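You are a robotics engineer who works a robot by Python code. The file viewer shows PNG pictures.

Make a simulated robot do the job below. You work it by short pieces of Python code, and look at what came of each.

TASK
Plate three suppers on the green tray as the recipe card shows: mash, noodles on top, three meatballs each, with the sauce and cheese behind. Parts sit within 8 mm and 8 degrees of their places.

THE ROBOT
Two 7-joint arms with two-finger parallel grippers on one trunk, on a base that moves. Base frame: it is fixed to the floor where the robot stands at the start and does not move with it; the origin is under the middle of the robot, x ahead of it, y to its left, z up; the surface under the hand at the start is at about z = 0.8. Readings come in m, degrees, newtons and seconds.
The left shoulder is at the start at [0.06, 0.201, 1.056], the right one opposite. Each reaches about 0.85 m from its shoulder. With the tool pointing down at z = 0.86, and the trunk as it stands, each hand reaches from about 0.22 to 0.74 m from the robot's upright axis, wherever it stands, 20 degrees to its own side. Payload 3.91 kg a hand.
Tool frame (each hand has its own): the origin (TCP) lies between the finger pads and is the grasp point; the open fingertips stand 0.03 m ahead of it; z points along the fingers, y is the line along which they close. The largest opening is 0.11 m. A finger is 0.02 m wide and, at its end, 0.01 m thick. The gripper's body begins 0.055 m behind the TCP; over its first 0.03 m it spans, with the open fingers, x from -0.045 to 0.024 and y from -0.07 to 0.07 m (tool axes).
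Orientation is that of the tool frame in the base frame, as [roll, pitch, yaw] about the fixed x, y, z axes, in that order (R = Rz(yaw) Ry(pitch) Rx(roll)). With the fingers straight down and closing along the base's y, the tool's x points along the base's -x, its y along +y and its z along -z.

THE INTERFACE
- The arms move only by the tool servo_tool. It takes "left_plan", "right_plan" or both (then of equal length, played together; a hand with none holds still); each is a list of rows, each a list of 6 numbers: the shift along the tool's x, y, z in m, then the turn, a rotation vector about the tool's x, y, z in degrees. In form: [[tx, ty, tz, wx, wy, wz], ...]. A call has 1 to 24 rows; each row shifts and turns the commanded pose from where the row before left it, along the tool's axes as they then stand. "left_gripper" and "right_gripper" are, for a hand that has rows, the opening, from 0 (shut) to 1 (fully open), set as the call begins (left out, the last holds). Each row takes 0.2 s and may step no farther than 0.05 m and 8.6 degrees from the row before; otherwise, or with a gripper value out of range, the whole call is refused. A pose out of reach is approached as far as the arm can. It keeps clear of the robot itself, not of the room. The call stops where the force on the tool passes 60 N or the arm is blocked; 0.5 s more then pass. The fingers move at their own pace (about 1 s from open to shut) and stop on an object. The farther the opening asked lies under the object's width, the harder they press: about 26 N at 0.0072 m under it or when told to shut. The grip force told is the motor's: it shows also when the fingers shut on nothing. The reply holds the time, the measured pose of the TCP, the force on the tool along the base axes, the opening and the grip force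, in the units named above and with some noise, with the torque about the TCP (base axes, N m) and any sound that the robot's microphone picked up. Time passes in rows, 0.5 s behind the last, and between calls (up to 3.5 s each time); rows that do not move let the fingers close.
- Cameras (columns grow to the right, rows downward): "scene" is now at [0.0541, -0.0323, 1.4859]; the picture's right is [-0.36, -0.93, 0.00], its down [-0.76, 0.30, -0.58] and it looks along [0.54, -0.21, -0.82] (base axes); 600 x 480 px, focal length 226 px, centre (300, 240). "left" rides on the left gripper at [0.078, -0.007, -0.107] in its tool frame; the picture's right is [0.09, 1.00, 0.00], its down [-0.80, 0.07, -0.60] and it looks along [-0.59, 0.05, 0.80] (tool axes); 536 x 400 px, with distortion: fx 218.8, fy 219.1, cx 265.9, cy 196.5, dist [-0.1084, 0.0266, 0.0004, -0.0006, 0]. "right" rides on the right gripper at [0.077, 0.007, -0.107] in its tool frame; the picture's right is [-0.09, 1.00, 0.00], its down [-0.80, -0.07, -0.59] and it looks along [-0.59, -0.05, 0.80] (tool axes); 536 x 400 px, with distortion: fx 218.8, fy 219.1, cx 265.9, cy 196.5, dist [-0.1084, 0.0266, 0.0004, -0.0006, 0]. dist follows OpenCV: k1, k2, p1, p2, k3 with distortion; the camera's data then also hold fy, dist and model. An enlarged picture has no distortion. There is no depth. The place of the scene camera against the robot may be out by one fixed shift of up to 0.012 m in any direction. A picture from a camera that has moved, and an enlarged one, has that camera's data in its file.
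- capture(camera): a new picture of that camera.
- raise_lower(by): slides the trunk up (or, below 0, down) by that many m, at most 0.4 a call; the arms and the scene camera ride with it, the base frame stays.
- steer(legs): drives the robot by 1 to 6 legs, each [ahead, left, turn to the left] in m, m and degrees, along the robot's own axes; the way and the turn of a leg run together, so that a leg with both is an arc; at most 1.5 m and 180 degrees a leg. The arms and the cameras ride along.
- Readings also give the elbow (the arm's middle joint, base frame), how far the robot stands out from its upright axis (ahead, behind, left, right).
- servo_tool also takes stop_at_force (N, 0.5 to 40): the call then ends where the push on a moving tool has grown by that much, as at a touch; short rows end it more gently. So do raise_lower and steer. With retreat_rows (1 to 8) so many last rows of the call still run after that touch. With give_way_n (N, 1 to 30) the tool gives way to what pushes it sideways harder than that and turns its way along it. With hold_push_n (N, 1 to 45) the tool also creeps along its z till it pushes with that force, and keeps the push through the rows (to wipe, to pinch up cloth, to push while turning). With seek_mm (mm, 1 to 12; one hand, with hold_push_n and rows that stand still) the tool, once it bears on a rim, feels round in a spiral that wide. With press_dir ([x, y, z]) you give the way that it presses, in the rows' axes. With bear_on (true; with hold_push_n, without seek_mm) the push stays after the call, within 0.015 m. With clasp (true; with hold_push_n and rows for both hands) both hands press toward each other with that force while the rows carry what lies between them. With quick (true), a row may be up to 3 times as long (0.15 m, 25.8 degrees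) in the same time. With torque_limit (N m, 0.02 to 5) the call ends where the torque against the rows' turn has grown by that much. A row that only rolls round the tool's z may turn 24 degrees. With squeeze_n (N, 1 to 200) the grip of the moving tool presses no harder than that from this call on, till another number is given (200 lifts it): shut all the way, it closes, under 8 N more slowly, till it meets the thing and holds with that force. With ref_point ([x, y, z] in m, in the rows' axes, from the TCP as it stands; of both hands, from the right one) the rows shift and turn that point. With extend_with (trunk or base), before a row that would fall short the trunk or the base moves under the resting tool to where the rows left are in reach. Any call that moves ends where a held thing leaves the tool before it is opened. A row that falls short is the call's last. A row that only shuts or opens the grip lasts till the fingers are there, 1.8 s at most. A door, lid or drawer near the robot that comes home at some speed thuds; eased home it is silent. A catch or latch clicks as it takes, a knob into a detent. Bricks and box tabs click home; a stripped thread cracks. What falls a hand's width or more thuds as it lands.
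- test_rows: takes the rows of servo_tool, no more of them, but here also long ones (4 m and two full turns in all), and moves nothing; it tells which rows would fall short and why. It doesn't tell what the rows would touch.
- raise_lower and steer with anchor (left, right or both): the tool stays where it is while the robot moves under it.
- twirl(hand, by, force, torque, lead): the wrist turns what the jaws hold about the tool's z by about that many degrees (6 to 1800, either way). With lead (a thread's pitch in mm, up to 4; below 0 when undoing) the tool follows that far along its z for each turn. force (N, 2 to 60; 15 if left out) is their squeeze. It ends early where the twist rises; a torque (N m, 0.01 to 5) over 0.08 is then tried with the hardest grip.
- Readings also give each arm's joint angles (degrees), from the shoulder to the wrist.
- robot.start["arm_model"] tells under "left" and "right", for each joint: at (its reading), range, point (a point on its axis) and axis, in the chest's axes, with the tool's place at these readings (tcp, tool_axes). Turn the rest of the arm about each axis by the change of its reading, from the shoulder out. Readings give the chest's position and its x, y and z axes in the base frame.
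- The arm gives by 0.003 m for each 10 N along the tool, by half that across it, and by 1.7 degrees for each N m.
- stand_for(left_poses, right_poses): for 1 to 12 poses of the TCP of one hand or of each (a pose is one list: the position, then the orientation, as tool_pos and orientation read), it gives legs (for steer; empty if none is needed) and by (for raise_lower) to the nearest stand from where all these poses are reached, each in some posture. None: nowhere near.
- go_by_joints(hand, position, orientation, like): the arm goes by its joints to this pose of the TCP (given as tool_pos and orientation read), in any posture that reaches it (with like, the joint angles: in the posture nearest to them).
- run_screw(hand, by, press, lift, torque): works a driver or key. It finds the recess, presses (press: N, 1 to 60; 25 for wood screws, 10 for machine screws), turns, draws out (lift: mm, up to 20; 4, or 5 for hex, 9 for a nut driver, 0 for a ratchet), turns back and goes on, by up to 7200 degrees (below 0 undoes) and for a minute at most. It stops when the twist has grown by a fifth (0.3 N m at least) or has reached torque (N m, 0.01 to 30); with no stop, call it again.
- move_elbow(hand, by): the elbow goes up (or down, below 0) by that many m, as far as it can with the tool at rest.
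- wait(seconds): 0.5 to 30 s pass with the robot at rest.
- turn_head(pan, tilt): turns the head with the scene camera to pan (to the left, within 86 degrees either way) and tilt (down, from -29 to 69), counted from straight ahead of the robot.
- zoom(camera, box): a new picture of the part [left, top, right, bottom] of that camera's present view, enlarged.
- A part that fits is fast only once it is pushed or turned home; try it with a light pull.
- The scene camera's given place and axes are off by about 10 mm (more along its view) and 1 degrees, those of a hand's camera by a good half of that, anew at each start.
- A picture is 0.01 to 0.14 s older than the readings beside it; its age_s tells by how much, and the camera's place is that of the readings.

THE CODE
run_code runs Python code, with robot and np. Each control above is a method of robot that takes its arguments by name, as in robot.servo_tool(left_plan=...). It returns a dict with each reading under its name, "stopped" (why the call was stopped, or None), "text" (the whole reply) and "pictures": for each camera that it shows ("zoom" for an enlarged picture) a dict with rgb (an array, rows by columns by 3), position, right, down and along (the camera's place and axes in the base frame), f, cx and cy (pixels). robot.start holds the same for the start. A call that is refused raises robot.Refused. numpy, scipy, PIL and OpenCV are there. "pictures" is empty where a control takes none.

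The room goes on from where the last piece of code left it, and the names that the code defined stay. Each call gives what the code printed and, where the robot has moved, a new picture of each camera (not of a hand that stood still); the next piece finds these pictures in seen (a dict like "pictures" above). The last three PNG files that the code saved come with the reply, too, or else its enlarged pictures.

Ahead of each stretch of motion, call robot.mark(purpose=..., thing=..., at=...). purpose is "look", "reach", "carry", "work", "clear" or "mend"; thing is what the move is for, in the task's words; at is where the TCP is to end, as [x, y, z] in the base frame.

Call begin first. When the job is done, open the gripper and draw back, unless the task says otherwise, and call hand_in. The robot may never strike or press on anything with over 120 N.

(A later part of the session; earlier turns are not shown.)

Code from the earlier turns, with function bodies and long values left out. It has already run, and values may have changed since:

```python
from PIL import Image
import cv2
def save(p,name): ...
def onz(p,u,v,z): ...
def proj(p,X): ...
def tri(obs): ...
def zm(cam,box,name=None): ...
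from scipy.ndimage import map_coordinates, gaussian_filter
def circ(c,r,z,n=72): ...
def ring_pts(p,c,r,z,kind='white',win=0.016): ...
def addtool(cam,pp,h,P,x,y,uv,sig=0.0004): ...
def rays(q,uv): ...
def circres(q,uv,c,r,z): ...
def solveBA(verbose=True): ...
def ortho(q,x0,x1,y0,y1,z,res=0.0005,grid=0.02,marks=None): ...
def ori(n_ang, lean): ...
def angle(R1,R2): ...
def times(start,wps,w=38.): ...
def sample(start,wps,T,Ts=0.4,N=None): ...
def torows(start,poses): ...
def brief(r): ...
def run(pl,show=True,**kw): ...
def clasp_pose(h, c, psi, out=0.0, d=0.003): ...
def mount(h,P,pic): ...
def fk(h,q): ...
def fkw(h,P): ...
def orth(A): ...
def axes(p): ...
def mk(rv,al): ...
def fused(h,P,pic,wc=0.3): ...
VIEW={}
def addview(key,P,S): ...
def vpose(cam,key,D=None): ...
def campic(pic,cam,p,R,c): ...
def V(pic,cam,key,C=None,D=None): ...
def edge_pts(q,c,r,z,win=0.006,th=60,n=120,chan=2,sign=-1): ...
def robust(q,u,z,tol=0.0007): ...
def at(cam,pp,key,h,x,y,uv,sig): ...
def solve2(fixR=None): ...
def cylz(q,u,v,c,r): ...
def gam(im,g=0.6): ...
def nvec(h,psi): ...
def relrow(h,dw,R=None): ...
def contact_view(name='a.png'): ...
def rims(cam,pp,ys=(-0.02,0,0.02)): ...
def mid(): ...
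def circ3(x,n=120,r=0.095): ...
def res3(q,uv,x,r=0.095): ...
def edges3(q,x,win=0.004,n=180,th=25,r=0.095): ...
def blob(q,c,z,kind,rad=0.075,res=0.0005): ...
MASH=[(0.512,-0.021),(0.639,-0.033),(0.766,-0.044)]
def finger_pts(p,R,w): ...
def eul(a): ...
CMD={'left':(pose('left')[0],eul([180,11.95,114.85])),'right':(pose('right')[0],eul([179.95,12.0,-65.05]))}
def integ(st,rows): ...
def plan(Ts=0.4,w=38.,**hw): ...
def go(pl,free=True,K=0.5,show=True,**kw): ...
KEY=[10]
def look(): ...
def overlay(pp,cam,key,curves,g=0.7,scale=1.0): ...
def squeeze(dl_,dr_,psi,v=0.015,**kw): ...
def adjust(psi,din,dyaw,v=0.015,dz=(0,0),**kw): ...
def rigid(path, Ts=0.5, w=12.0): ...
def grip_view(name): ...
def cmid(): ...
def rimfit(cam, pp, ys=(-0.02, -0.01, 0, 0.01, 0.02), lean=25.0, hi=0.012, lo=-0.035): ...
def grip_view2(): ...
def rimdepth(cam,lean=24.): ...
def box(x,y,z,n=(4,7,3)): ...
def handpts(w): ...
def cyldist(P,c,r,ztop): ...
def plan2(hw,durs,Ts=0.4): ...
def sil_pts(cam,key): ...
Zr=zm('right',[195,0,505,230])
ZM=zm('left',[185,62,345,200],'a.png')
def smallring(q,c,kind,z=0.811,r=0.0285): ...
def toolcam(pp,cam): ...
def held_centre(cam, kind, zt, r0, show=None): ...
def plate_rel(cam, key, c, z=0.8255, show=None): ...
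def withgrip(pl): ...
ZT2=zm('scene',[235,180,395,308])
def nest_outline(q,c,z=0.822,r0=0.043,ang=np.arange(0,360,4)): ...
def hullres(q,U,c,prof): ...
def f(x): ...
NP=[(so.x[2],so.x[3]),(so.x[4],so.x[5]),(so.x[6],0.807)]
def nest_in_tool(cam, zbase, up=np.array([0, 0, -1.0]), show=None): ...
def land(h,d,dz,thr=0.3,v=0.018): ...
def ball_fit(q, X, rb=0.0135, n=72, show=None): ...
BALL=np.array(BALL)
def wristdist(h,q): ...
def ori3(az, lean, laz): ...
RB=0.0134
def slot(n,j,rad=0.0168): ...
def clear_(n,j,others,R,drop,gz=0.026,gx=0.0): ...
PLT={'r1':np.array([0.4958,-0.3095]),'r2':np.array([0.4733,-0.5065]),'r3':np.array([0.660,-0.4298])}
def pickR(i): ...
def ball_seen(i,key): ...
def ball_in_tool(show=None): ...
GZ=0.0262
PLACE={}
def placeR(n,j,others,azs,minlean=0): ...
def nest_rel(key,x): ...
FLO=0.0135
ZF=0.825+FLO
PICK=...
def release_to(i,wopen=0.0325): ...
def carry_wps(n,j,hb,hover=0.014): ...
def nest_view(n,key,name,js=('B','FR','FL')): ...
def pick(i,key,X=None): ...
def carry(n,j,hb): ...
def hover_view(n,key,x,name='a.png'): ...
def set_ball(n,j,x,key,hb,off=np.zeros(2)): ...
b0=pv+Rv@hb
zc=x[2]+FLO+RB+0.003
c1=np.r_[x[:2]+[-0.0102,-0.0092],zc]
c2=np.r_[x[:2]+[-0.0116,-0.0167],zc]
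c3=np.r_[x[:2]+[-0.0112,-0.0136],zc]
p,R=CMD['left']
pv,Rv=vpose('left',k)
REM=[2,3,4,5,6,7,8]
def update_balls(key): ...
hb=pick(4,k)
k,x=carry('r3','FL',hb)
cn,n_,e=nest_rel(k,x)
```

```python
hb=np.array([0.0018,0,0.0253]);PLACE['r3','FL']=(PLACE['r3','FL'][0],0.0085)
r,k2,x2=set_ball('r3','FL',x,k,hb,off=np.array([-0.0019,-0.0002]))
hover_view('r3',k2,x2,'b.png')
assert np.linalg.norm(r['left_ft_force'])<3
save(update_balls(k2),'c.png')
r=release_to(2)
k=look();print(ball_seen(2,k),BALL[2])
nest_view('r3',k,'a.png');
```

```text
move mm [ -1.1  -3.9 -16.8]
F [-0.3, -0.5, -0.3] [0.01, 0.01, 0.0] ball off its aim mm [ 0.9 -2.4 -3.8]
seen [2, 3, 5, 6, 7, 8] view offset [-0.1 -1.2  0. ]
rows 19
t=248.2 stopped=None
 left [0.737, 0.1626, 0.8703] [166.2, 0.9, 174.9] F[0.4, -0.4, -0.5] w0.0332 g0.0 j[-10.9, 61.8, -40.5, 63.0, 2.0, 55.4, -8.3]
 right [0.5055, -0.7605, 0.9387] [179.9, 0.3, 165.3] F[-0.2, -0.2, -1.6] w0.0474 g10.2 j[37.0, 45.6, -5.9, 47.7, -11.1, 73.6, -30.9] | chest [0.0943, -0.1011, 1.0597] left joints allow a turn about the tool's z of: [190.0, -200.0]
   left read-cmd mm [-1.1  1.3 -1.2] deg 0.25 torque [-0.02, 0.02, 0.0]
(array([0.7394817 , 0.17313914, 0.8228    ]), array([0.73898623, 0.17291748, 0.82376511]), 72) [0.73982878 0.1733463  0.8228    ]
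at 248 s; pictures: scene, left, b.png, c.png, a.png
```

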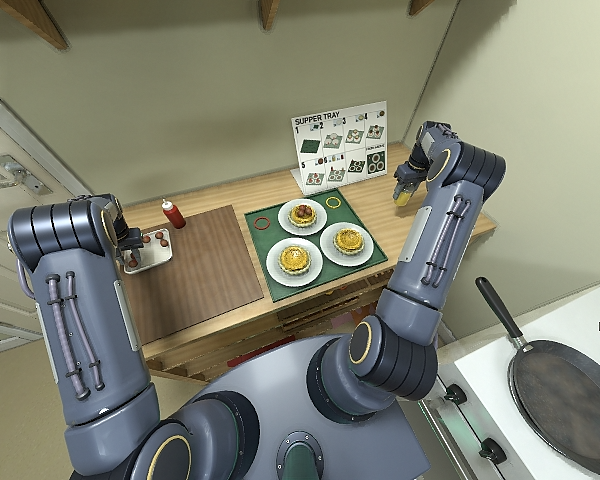

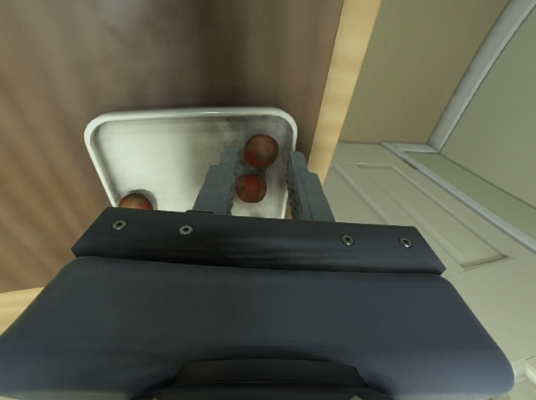

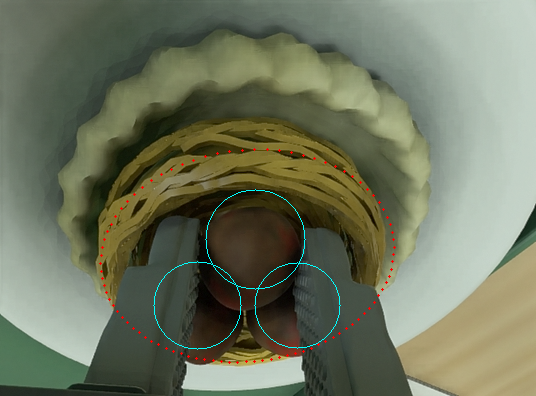

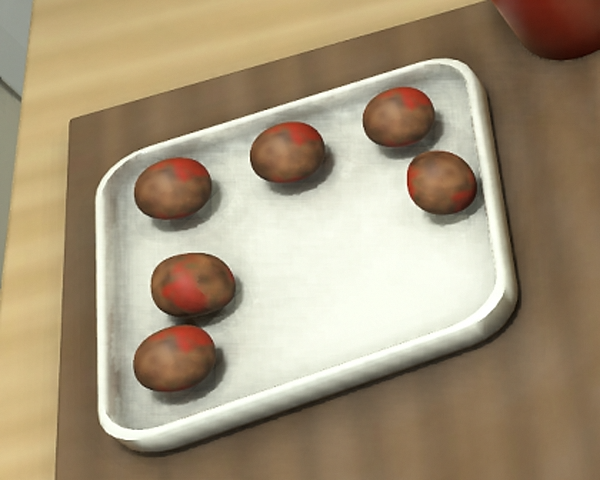

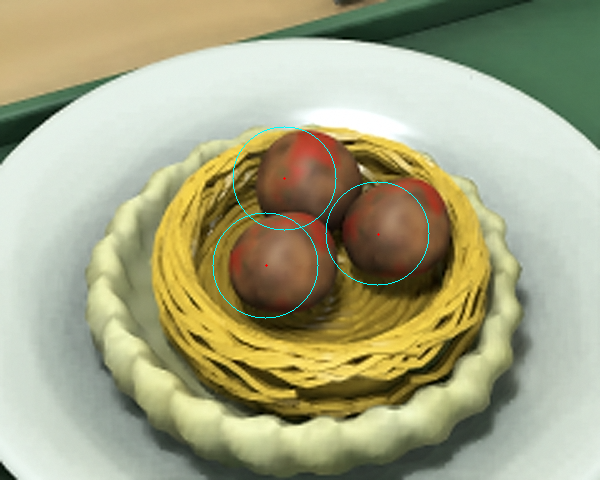

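```python
import inspect
for i in REM:
    R=PICK[i];print(i,'x az',np.degrees(np.arctan2(R[1,0],R[0,0])).round(1),'z',R[:,2].round(3))
for key_,v_ in PLACE.items():
    R=v_[0];print(key_,'x az',np.degrees(np.arctan2(R[1,0],R[0,0])).round(1),'z',R[:,2].round(3),v_[1:])
print(GZ,RB,FLO,ZF)
pp=zm('scene',[105,212,190,288]);save(pp,'a.png')
save(robot.capture(camera='left')['pictures']['left'],'b.png')
save(robot.capture(camera='scene')['pictures']['scene'],'c.png')
```

```text
2 x az 174.9 z [ 0.034  0.24  -0.97 ]
3 x az 175.2 z [ 0.008 -0.242 -0.97 ]
5 x az 175.0 z [ 0.024  0.172 -0.985]
6 x az 176.8 z [ 0.242 -0.242 -0.94 ]
7 x az 174.9 z [ 0.173  0.009 -0.985]
8 x az 173.2 z [ 0.254  0.229 -0.94 ]
('r3', 'B') x az -158.2 z [ 0.281 -0.294 -0.914] (0.003, 200, 24, 1.0)
('r3', 'FR') x az -173.0 z [ 0.248 -0.281 -0.927] (0.003, 185, 22, 0.0042)
('r3', 'FL') x az 111.1 z [ 0.2   -0.213 -0.956] (0.0085,)
('r2', 'B') x az -159.8 z [ 0.096 -0.184 -0.978] (0.003, 200, 12, 1.0)
('r2', 'FR') x az -174.6 z [ 0.088 -0.188 -0.978] (0.003, 185, 12, 0.0049)
('r2', 'FL') x az 112.0 z [ 0.047 -0.094 -0.995] (0.006500000000000001, 112, 6, 0.0019)
('r1', 'B') x az -159.8 z [ 0.1   -0.12  -0.988] (0.003, 200, 9, 1.0)
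('r1', 'FR') x az -169.7 z [ 0.093 -0.125 -0.988] (0.003, 190, 9, 0.0062)
('r1', 'FL') x az 112.0 z [ 0.  0. -1.] (0.0055, 112, 0, 0.0018)
0.0262 0.0134 0.0135 0.8384999999999999
at 248 s; pictures: a.png, b.png, c.png
```

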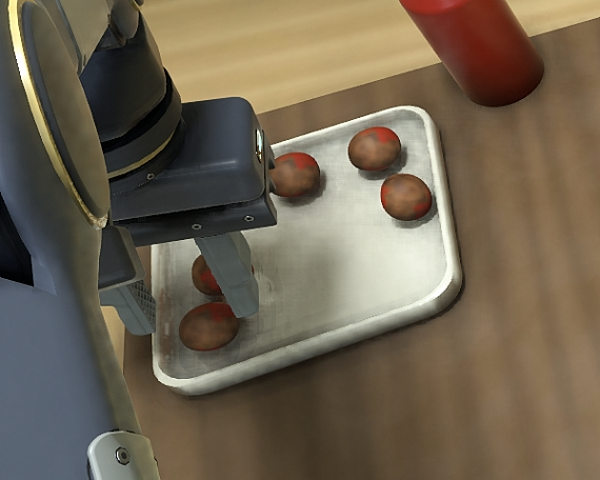

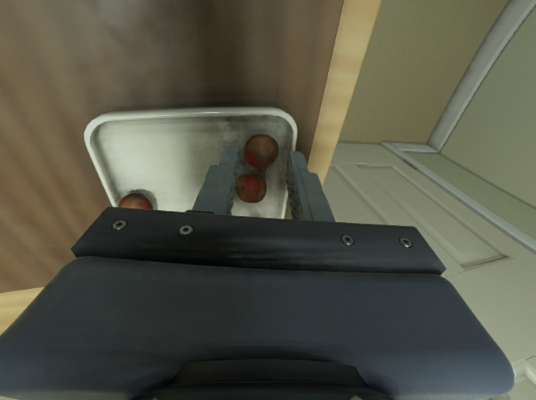

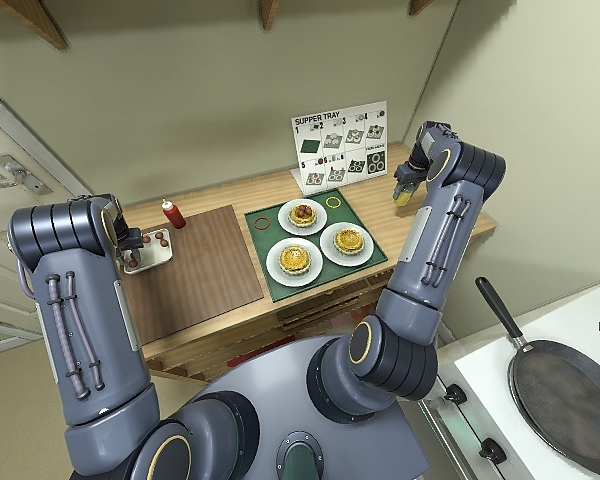

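```python
hb=pick(2,k); REM.remove(2)
k,x=carry('r2','B',hb)
cn,n_,e=nest_rel(k,x);print('nest-plate mm',((cn-x[:2])*1000).round(1),n_,e)
hover_view('r2',k,x)
```

```text
at grip [0.7414, 0.1647, 0.8479] [0.3, 0.3, 0.1] [-0.02, -0.05, -0.01] (array([0.00187156, 0.00202857, 0.0262    ]), array([0.00108709, 0.00211348, 0.02772686]), 70)
held 0.0264 9.0 [0.0005 0.0004 0.0262] [0.0046 0.     0.0183] 67
rows 21
t=256.0 stopped=None
 left [0.4885, -0.5027, 0.8927] [-168.3, 1.5, -160.1] F[-0.5, -0.1, -0.5] w0.0264 g9.4 j[-62.0, 91.7, -33.6, 28.3, 24.9, 68.1, 75.7]
 right [0.5054, -0.7607, 0.9387] [179.9, 0.3, 165.3] F[0.2, 0.0, -0.9] w0.0474 g9.8 j[36.7, 45.4, -6.0, 47.8, -11.2, 73.7, -30.7] | chest [0.0922, -0.1022, 1.0584] left joints allow a turn about the tool's z of: [260.0, -100.0]
   left read-cmd mm [ 0.6  0.9 -1.8] deg 0.33 torque [0.0, 0.01, -0.02]
plate [ 0.4736 -0.5077  0.8233] 109 0.0001
nest-plate mm [-0.4 -6.6] 66 0.0003337190099932455
at 256 s; pictures: scene, left, a.png
```

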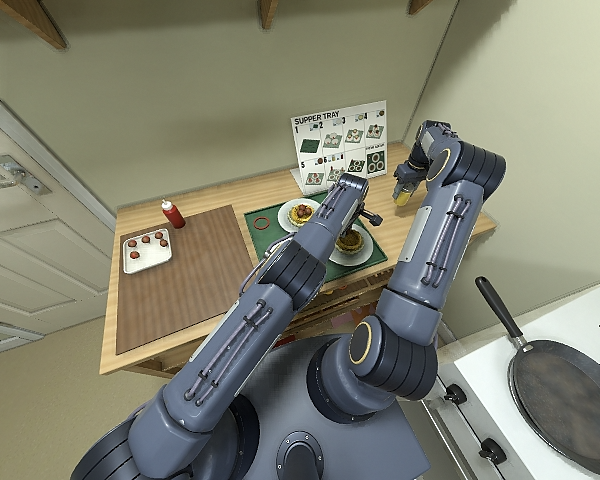

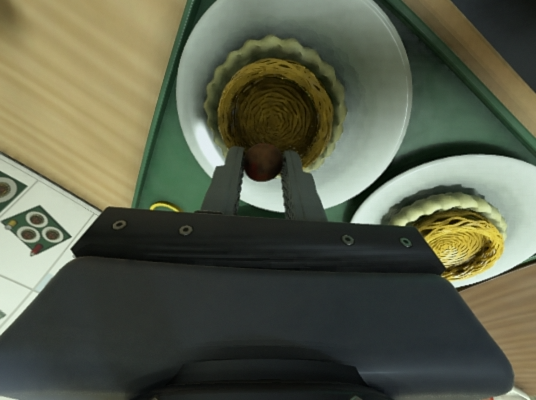

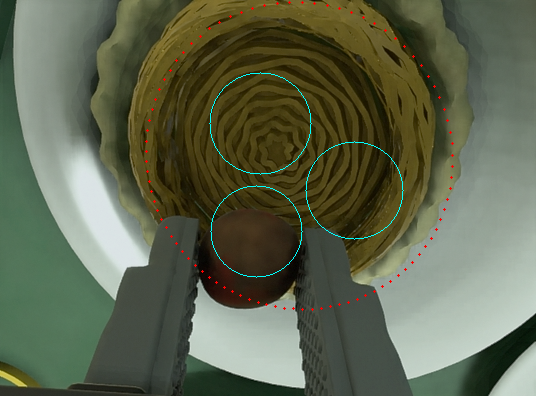

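```python
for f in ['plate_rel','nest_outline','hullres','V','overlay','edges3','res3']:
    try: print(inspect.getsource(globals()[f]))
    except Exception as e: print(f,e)
print(NP)
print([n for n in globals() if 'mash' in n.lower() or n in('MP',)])
pp=zm('left',[165,-0,425,215])
im=overlay(pp,'left',k,[circ(x,0.088,x[2],180),circ(x,0.0422,x[2]+0.0235,90),circ(x,0.052,x[2]+0.008,90),np.array([np.r_[x[:2],x[2]+FLO]])],0.8,1)
Image.fromarray(im).save('a.png')
pp=zm('scene',[315,212,385,272]);save(pp,'b.png')
```

```text
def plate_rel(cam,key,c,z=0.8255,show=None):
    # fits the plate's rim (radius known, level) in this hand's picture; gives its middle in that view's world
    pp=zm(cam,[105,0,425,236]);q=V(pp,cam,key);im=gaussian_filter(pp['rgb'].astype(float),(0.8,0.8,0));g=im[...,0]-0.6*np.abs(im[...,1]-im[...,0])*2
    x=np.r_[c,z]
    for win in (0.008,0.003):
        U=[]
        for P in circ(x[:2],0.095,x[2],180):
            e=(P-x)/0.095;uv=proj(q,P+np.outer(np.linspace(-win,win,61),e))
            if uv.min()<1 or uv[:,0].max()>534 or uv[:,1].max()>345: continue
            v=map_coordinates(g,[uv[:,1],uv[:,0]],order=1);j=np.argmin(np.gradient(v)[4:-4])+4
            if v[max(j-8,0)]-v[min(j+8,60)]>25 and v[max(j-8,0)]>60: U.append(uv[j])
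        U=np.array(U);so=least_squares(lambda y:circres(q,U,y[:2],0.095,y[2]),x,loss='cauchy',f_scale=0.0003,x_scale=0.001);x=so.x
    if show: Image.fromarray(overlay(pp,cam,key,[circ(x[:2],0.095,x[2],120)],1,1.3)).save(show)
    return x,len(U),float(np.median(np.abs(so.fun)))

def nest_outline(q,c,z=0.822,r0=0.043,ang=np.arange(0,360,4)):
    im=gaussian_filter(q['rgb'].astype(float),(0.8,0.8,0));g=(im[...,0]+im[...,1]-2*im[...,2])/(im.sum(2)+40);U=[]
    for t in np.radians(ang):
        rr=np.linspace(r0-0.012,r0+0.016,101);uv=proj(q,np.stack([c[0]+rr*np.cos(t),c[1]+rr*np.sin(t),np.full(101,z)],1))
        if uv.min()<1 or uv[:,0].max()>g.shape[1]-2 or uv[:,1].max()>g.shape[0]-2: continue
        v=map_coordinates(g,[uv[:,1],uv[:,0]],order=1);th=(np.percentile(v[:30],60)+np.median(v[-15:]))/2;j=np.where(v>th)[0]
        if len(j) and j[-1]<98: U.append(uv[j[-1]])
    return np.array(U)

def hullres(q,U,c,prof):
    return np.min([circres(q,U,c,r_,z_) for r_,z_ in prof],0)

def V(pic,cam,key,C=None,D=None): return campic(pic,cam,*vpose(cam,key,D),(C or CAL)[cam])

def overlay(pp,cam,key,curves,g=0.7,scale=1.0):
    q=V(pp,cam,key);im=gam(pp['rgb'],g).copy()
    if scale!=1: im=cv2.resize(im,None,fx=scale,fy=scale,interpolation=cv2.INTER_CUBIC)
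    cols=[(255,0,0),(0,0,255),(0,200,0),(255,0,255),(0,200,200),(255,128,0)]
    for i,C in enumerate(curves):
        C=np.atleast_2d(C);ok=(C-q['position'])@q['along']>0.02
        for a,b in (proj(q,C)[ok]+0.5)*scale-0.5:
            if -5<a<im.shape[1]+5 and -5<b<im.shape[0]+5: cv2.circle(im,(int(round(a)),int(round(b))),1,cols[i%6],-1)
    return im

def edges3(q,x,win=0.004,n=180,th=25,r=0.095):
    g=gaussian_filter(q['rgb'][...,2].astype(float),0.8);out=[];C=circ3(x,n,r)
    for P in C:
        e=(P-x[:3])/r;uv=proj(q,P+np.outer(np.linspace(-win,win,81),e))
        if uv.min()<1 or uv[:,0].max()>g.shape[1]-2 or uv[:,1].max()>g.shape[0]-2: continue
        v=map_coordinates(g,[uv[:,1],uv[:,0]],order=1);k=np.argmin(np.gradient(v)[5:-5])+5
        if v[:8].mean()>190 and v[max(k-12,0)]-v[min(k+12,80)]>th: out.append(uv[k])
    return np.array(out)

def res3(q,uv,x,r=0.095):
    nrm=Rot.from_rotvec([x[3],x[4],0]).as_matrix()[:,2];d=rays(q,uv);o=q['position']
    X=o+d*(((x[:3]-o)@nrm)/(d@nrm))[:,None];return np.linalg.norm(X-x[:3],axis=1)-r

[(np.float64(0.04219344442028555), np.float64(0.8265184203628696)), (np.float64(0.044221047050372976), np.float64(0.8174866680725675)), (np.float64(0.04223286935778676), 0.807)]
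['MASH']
at 256 s; pictures: a.png, b.png
```

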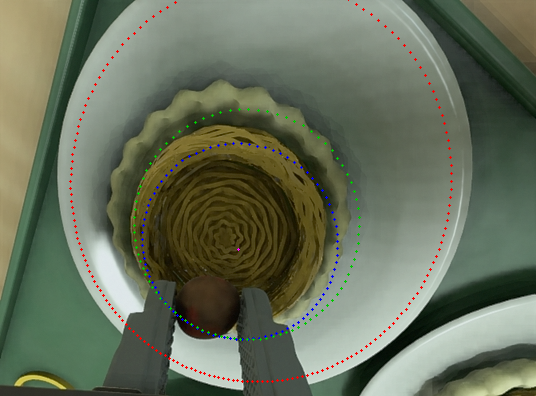

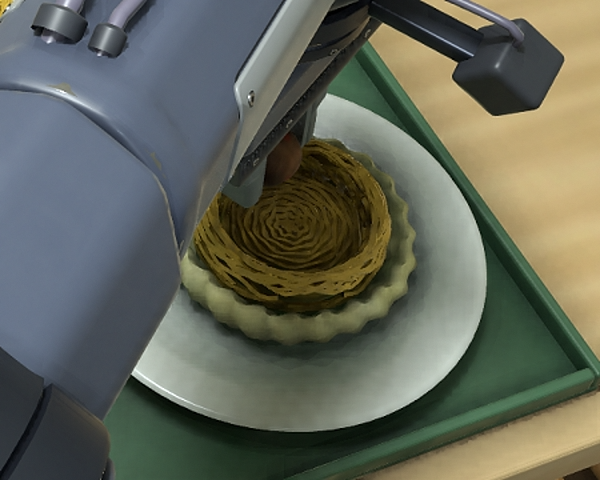

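```python
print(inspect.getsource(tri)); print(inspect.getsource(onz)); print(MASH)
pl_=zm('left',[165,-0,425,215]);ql=V(pl_,'left',k)
ps_=zm('scene',[315,212,385,272]);qs=V(ps_,'scene',k)
print(ql['position'],qs['position'])
uu=edges3(qs,np.r_[PLT['r2'],0.825,0,0],0.006,th=20);print(len(uu))
pl2=zm('left',[240,85,310,140]);ql2=V(pl2,'left',k);Image.fromarray(gam(pl2['rgb'],0.6)).save('a.png')
ps2=zm('scene',[335,228,363,252]);qs2=V(ps2,'scene',k);Image.fromarray(gam(ps2['rgb'],0.6)).save('b.png')
for z in (0.832,0.835,0.838,0.841):
    print(z,onz(ql,np.array([[223,240]]),z),onz(qs,np.array([[288,224]]),z))
```

```text
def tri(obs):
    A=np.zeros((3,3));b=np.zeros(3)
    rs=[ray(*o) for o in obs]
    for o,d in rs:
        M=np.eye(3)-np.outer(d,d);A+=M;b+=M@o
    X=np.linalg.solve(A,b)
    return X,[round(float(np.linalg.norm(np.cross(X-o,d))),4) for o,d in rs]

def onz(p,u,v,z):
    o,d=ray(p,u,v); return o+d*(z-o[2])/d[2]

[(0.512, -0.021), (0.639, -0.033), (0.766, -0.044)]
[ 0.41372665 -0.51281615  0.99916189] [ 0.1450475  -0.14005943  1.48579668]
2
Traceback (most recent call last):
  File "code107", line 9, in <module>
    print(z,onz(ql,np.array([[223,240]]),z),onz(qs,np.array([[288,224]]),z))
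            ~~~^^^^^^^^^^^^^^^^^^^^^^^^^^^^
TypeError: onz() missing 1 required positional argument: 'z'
at 256 s; pictures: a.png, b.png
```

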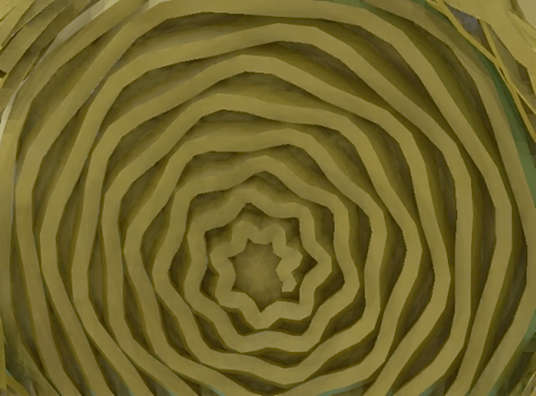

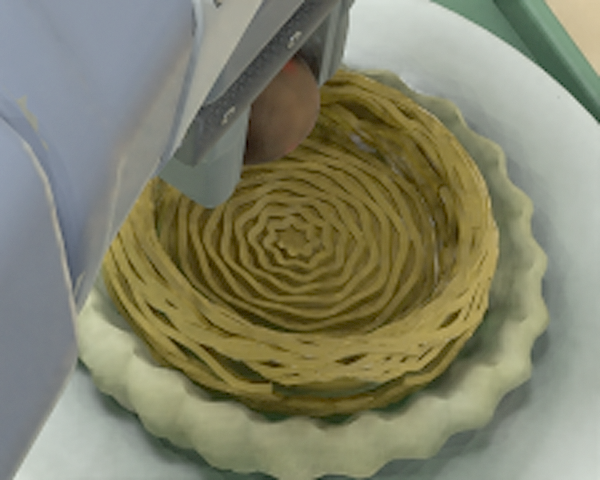

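```python
print(tri([(ql2,260,272),(qs2,293,238)]))
for z in (0.832,0.835,0.838,0.841):
    print(z,onz(ql2,260,272,z).round(4),onz(qs2,293,238,z).round(4))
# plate rim from the scene camera (shadowed): by hand-made edge search
im=overlay(ps_,'scene',k,[circ(PLT['r2'],0.095,0.825,120),circ(x[:2],0.095,x[2],60),circ(PLT['r2'],0.0422,0.8485,60)],0.8,1.5);Image.fromarray(im).save('a.png')
im=overlay(pl_,'left',k,[circ(x[:2],0.095,x[2],120),circ(x[:2],0.058,x[2]+0.003,120),circ(x[:2],0.058,x[2]-0.008,60)],0.8,1.7);Image.fromarray(im).save('b.png')
```

```text
(array([ 0.47272172, -0.51463529,  0.83580225]), [0.0001, 0.0001])
0.832 [ 0.4742 -0.5146  0.832 ] [ 0.4745 -0.5168  0.832 ]
0.835 [ 0.4731 -0.5146  0.835 ] [ 0.473  -0.5151  0.835 ]
0.838 [ 0.4721 -0.5146  0.838 ] [ 0.4715 -0.5134  0.838 ]
0.841 [ 0.471  -0.5145  0.841 ] [ 0.47   -0.5116  0.841 ]
at 256 s; pictures: a.png, b.png
```

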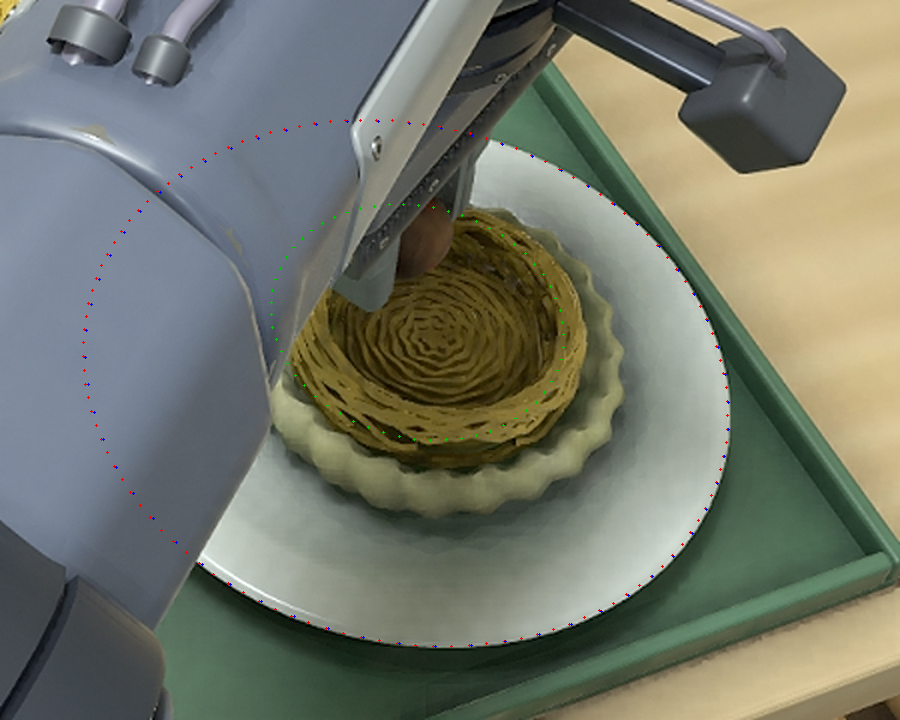

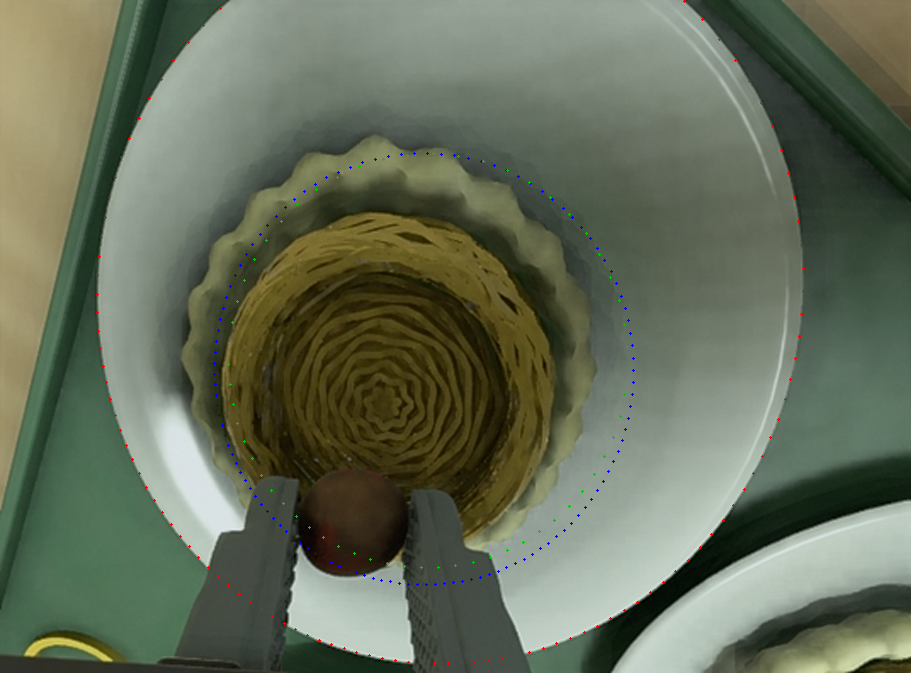

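```python
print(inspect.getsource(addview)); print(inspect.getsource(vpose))
print(KEY)
import sys
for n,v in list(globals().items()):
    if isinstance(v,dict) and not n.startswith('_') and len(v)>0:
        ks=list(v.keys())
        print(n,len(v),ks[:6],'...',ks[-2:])
```

```text
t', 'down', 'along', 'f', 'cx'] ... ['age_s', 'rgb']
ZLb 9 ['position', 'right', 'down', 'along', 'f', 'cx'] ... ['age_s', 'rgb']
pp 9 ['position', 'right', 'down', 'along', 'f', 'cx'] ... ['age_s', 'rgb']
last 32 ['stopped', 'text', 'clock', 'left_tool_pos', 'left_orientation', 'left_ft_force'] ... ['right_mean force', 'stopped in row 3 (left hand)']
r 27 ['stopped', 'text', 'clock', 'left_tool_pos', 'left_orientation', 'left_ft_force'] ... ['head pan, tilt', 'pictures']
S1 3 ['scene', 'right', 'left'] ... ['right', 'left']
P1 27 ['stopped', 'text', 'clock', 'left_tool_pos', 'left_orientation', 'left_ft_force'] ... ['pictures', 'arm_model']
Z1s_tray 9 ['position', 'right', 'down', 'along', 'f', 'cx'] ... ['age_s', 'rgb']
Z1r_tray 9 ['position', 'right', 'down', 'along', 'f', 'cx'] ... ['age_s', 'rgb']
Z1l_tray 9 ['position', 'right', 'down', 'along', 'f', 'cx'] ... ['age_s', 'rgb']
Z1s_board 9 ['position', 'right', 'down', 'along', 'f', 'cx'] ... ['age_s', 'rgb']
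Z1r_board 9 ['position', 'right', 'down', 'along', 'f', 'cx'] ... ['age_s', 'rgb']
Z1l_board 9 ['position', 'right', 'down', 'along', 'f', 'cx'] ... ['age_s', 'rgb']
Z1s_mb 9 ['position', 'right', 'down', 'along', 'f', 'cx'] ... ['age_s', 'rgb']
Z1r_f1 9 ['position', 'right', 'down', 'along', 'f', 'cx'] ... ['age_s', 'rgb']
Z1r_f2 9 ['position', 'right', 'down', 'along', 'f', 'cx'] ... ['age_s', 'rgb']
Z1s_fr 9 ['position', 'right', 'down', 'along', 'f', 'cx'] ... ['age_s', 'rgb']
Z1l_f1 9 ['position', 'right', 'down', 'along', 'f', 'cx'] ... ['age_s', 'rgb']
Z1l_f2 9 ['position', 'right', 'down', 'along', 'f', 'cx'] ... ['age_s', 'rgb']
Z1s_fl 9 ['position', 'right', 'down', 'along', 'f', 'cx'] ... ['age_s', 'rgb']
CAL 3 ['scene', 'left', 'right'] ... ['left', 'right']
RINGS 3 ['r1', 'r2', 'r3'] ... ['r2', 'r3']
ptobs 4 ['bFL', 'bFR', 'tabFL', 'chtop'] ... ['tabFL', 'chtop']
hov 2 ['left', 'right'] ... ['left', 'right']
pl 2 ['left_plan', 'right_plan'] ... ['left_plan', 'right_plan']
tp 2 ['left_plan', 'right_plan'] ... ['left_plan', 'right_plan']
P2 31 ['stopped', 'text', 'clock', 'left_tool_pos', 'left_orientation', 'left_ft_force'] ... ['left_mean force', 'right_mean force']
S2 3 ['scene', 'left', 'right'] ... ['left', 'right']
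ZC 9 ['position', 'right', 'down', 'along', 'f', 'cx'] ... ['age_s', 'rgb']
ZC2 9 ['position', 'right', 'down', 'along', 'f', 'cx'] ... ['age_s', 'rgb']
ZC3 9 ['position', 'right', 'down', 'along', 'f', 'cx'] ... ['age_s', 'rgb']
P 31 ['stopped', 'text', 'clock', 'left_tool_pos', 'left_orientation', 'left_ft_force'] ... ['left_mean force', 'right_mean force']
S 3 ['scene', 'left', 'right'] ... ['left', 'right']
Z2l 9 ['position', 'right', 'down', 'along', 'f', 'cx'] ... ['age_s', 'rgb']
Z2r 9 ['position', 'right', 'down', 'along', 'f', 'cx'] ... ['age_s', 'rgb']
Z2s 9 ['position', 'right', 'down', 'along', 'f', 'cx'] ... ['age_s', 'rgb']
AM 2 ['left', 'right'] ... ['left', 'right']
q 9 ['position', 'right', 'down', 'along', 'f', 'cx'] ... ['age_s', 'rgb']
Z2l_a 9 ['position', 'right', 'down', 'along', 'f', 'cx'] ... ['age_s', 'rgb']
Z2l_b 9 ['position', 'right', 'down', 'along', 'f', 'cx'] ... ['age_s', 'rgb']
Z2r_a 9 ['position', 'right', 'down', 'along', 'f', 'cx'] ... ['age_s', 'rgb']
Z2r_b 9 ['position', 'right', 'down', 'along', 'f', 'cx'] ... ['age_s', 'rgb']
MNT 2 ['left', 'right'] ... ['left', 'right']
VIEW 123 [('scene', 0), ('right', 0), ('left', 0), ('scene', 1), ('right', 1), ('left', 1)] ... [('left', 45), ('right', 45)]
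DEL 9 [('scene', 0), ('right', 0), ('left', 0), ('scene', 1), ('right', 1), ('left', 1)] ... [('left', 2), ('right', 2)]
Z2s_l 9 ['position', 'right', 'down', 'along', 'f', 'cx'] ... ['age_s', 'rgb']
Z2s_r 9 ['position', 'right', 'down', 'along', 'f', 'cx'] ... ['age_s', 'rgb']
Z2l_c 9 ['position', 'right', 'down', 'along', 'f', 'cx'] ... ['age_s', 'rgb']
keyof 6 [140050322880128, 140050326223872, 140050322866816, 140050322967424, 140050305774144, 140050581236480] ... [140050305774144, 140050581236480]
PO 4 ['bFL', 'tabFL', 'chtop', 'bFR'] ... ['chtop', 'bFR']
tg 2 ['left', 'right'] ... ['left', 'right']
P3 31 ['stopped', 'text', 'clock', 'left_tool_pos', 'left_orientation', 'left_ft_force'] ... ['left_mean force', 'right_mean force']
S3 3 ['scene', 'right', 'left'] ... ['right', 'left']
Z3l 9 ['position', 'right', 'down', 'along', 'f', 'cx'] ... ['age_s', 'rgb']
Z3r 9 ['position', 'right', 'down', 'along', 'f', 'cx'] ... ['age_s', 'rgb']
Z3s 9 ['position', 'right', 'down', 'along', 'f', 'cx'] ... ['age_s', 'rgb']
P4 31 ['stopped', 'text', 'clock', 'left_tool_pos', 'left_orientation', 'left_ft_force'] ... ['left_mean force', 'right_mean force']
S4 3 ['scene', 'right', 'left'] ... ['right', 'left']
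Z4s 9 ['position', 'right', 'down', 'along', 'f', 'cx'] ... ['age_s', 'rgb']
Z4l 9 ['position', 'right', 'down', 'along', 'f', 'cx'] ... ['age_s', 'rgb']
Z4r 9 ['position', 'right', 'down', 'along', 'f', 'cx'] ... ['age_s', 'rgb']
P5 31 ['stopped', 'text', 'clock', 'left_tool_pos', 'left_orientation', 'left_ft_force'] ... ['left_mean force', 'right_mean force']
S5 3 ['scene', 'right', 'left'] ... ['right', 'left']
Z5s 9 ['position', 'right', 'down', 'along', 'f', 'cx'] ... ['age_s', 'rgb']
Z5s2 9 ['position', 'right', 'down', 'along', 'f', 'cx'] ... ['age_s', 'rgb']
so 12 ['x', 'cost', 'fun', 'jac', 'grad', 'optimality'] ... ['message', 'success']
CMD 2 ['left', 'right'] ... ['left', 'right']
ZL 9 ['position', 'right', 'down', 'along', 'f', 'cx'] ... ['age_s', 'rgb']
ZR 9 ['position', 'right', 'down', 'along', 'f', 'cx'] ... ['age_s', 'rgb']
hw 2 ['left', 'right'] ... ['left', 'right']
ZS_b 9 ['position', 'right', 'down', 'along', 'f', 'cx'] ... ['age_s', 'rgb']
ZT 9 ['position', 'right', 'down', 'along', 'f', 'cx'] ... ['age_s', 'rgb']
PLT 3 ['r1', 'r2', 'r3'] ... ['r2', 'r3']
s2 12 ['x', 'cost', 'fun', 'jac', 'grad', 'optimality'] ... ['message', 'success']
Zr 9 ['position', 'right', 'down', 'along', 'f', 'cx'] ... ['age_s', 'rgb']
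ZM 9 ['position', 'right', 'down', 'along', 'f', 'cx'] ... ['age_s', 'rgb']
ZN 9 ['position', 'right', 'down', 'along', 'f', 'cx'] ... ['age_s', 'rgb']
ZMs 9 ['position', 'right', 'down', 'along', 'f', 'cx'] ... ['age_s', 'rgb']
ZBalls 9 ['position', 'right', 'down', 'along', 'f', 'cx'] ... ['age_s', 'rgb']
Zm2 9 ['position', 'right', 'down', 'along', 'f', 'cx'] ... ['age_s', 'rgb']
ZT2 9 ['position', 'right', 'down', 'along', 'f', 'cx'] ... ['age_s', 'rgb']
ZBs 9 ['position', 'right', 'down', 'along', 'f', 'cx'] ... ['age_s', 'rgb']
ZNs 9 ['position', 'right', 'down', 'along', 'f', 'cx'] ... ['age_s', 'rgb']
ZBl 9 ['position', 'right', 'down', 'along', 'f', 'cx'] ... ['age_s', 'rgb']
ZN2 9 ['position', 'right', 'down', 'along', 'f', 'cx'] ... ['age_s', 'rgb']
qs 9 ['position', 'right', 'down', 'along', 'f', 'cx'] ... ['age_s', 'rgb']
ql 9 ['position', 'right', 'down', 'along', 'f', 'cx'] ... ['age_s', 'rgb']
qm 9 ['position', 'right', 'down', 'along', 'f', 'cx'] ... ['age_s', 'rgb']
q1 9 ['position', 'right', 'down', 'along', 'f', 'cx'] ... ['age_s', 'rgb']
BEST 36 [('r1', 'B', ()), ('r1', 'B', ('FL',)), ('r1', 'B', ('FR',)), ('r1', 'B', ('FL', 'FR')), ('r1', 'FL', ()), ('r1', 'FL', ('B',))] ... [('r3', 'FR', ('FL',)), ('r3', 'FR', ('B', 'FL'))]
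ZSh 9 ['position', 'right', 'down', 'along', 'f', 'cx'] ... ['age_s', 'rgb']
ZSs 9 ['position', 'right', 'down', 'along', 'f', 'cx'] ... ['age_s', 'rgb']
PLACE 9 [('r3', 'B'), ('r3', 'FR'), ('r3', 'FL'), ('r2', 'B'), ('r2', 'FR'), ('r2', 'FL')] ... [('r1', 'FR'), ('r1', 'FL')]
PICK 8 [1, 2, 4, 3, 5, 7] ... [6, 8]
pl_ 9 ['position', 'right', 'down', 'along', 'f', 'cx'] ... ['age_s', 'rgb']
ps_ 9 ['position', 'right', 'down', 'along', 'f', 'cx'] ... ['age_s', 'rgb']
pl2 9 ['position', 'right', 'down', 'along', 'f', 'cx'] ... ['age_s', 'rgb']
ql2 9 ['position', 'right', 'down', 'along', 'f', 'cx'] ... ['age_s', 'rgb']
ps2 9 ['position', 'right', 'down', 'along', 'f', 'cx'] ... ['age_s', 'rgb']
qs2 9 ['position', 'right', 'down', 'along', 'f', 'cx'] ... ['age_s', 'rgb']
at 256 s; pictures: none, as the robot has not moved
```

```python
print(k, type(VIEW[('scene',45)]), VIEW[('scene',45)])
for n,v in list(globals().items()):
    if isinstance(v,dict) and 'rgb' in v and n[0]=='Z':
        c=v['position'];a=v['along']
        uv=proj(v,np.r_[PLT['r2'],0.83])[0]
        h,w=v['rgb'].shape[:2]
        if 0<uv[0]<w and 0<uv[1]<h: print(n,np.round(c,3),round(v['f']),uv.round())
```

```text
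45 <class 'tuple'> (array([ 0.1406, -0.1413,  1.4883]), array([[-0.46920014, -0.7226885 ,  0.50751607],
       [-0.88309045,  0.38500283, -0.26818666],
       [-0.00157971, -0.57401581, -0.81884269]]))
ZR0 [ 0.29  -0.243  1.184] 413 [180. 199.]
ZS0 [ 0.054 -0.032  1.486] 905 [426. 233.]
ZA [ 0.054 -0.032  1.486] 289 [315. 146.]
Z1s_tray [ 0.14  -0.139  1.486] 848 [422. 220.]
Z1r_tray [ 0.351 -0.375  1.188] 368 [167. 198.]
Z1l_tray [ 0.454 -0.045  1.224] 362 [ 15. 141.]
Z1s_fr [ 0.14  -0.139  1.486] 1697 [393. 418.]
ZT [ 0.142 -0.139  1.486] 848 [422. 221.]
Zr [ 0.422 -0.549  1.076] 337 [161. 199.]
ZT2 [ 0.141 -0.138  1.487] 848 [422. 221.]
at 256 s; pictures: none, as the robot has not moved
```

```python
def ovraw(pp,curves,scale=1.0,g=1.0):
    q=V(pp,'scene',k);im=gam(pp['rgb'],g).copy()
    im=cv2.resize(im,None,fx=scale,fy=scale,interpolation=cv2.INTER_CUBIC)
    for C in curves:
        for a,b in (proj(q,C)+0.5)*scale-0.5: cv2.circle(im,(int(round(a)),int(round(b))),1,(255,0,0),-1)
    return im
cur=[circ(PLT[n],r_,z_,60) for n in PLT for r_,z_ in ((0.095,0.825),(0.056,0.825))]
Image.fromarray(ovraw(ZT2,cur,1.8)).save('a.png')
Image.fromarray(cv2.resize(Zr['rgb'],None,fx=1.6,fy=1.6)).save('b.png')
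pp=zm('scene',[240,180,400,308]);Image.fromarray(ovraw(pp,cur,1.8)).save('c.png')
```

```text
at 256 s; pictures: a.png, b.png, c.png
```

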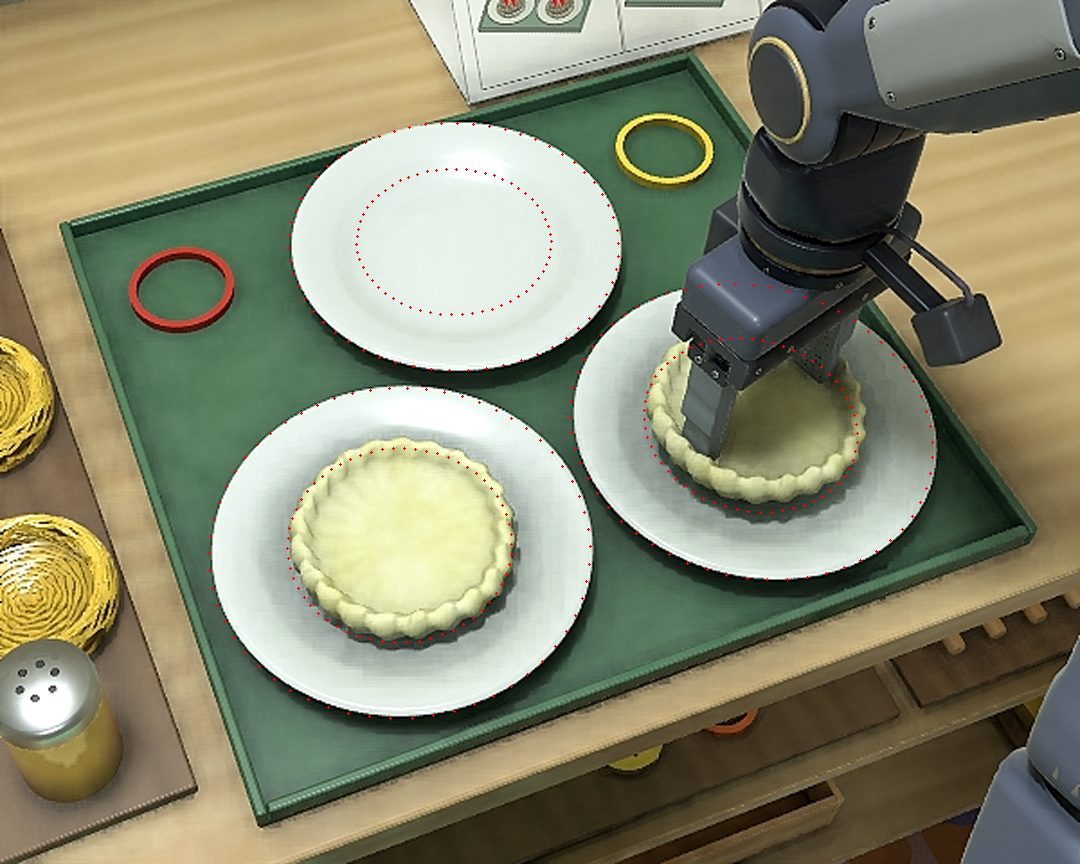

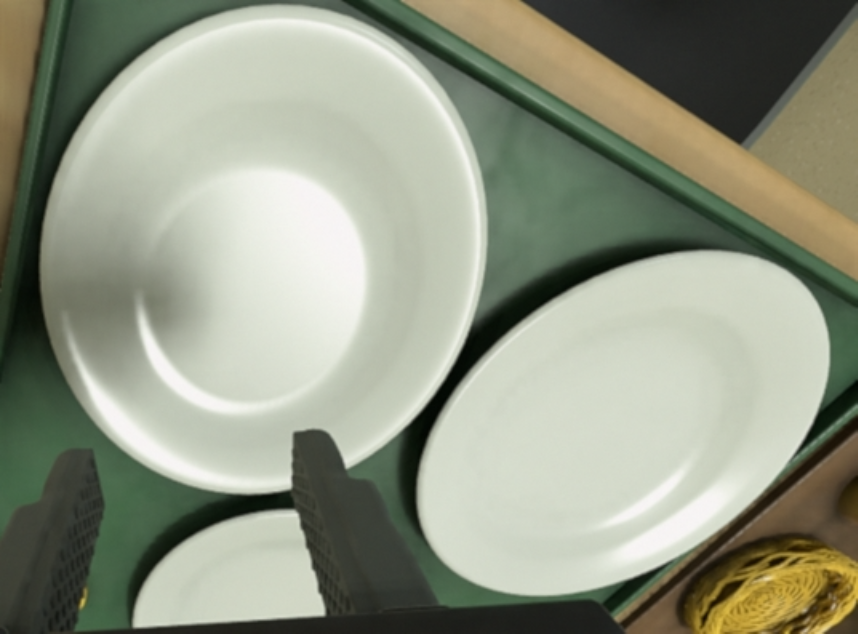

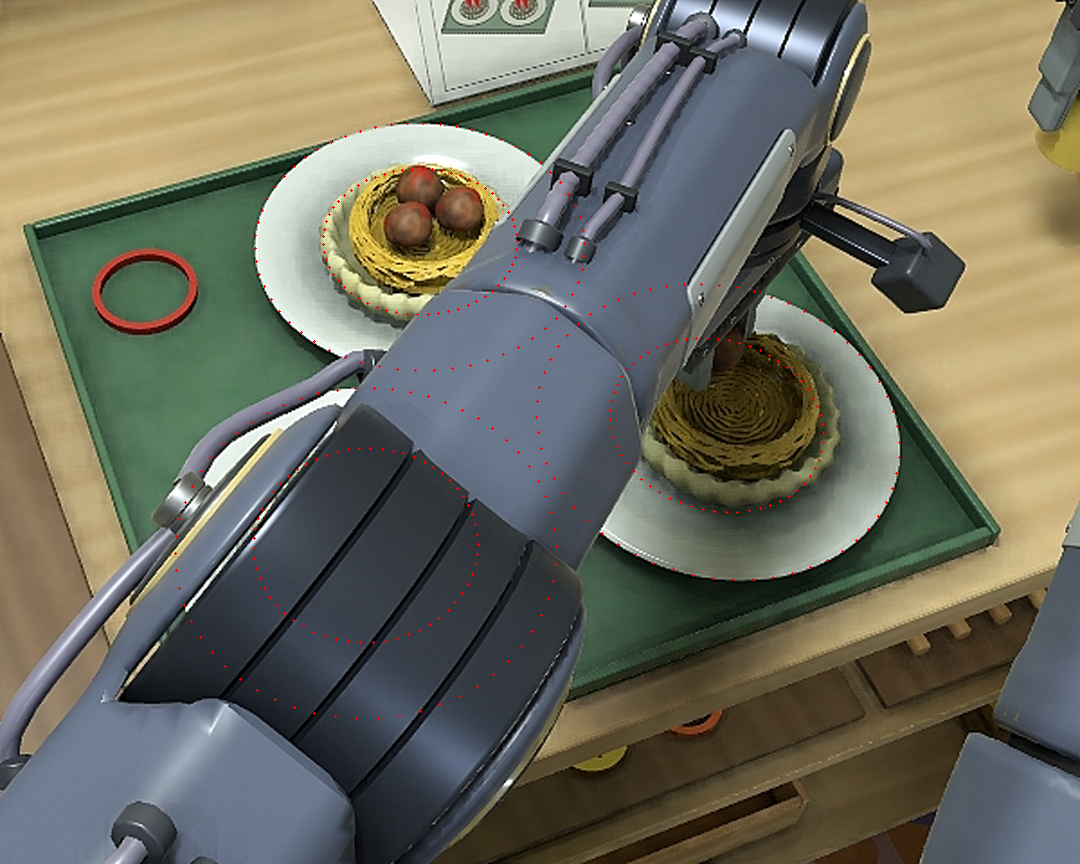

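```python
def mash_outline(q,c,z=0.828,r0=0.056,ang=np.arange(0,360,2),win=0.012):
    im=gaussian_filter(q['rgb'].astype(float),(0.8,0.8,0));g=(im[...,0]+im[...,1]-2*im[...,2])/(im.sum(2)+40);U=[]
    for t in np.radians(ang):
        rr=np.linspace(r0-0.006,r0+win,91);uv=proj(q,np.stack([c[0]+rr*np.cos(t),c[1]+rr*np.sin(t),np.full(91,z)],1))
        if uv.min()<1 or uv[:,0].max()>g.shape[1]-2 or uv[:,1].max()>g.shape[0]-2: continue
        v=map_coordinates(g,[uv[:,1],uv[:,0]],order=1);lo=np.median(v[-12:]);j=np.where(v>lo+0.05)[0]
        if len(j) and j[-1]<84 and im[int(uv[-1,1]),int(uv[-1,0])].mean()>55: U.append(uv[j[-1]])
    return np.array(U)
c0=np.array([0.473,-0.516])
Ul=mash_outline(ql,c0,z=0.826);Us=mash_outline(qs,c0,z=0.826)
for U,p_,nm in ((Ul,pl_,'a.png'),(Us,ps_,'b.png')):
    im=cv2.resize(gam(p_['rgb'],0.7),None,fx=1.6,fy=1.6)
    for a,b in (U+0.5)*1.6-0.5: cv2.circle(im,(int(a),int(b)),1,(255,0,0),-1)
    Image.fromarray(im).save(nm)
print(len(Ul),len(Us))
Image.fromarray(cv2.resize(ZM['rgb'],None,fx=1.5,fy=1.5)).save('c.png')
```

```text
159 168
at 256 s; pictures: a.png, b.png, c.png
```

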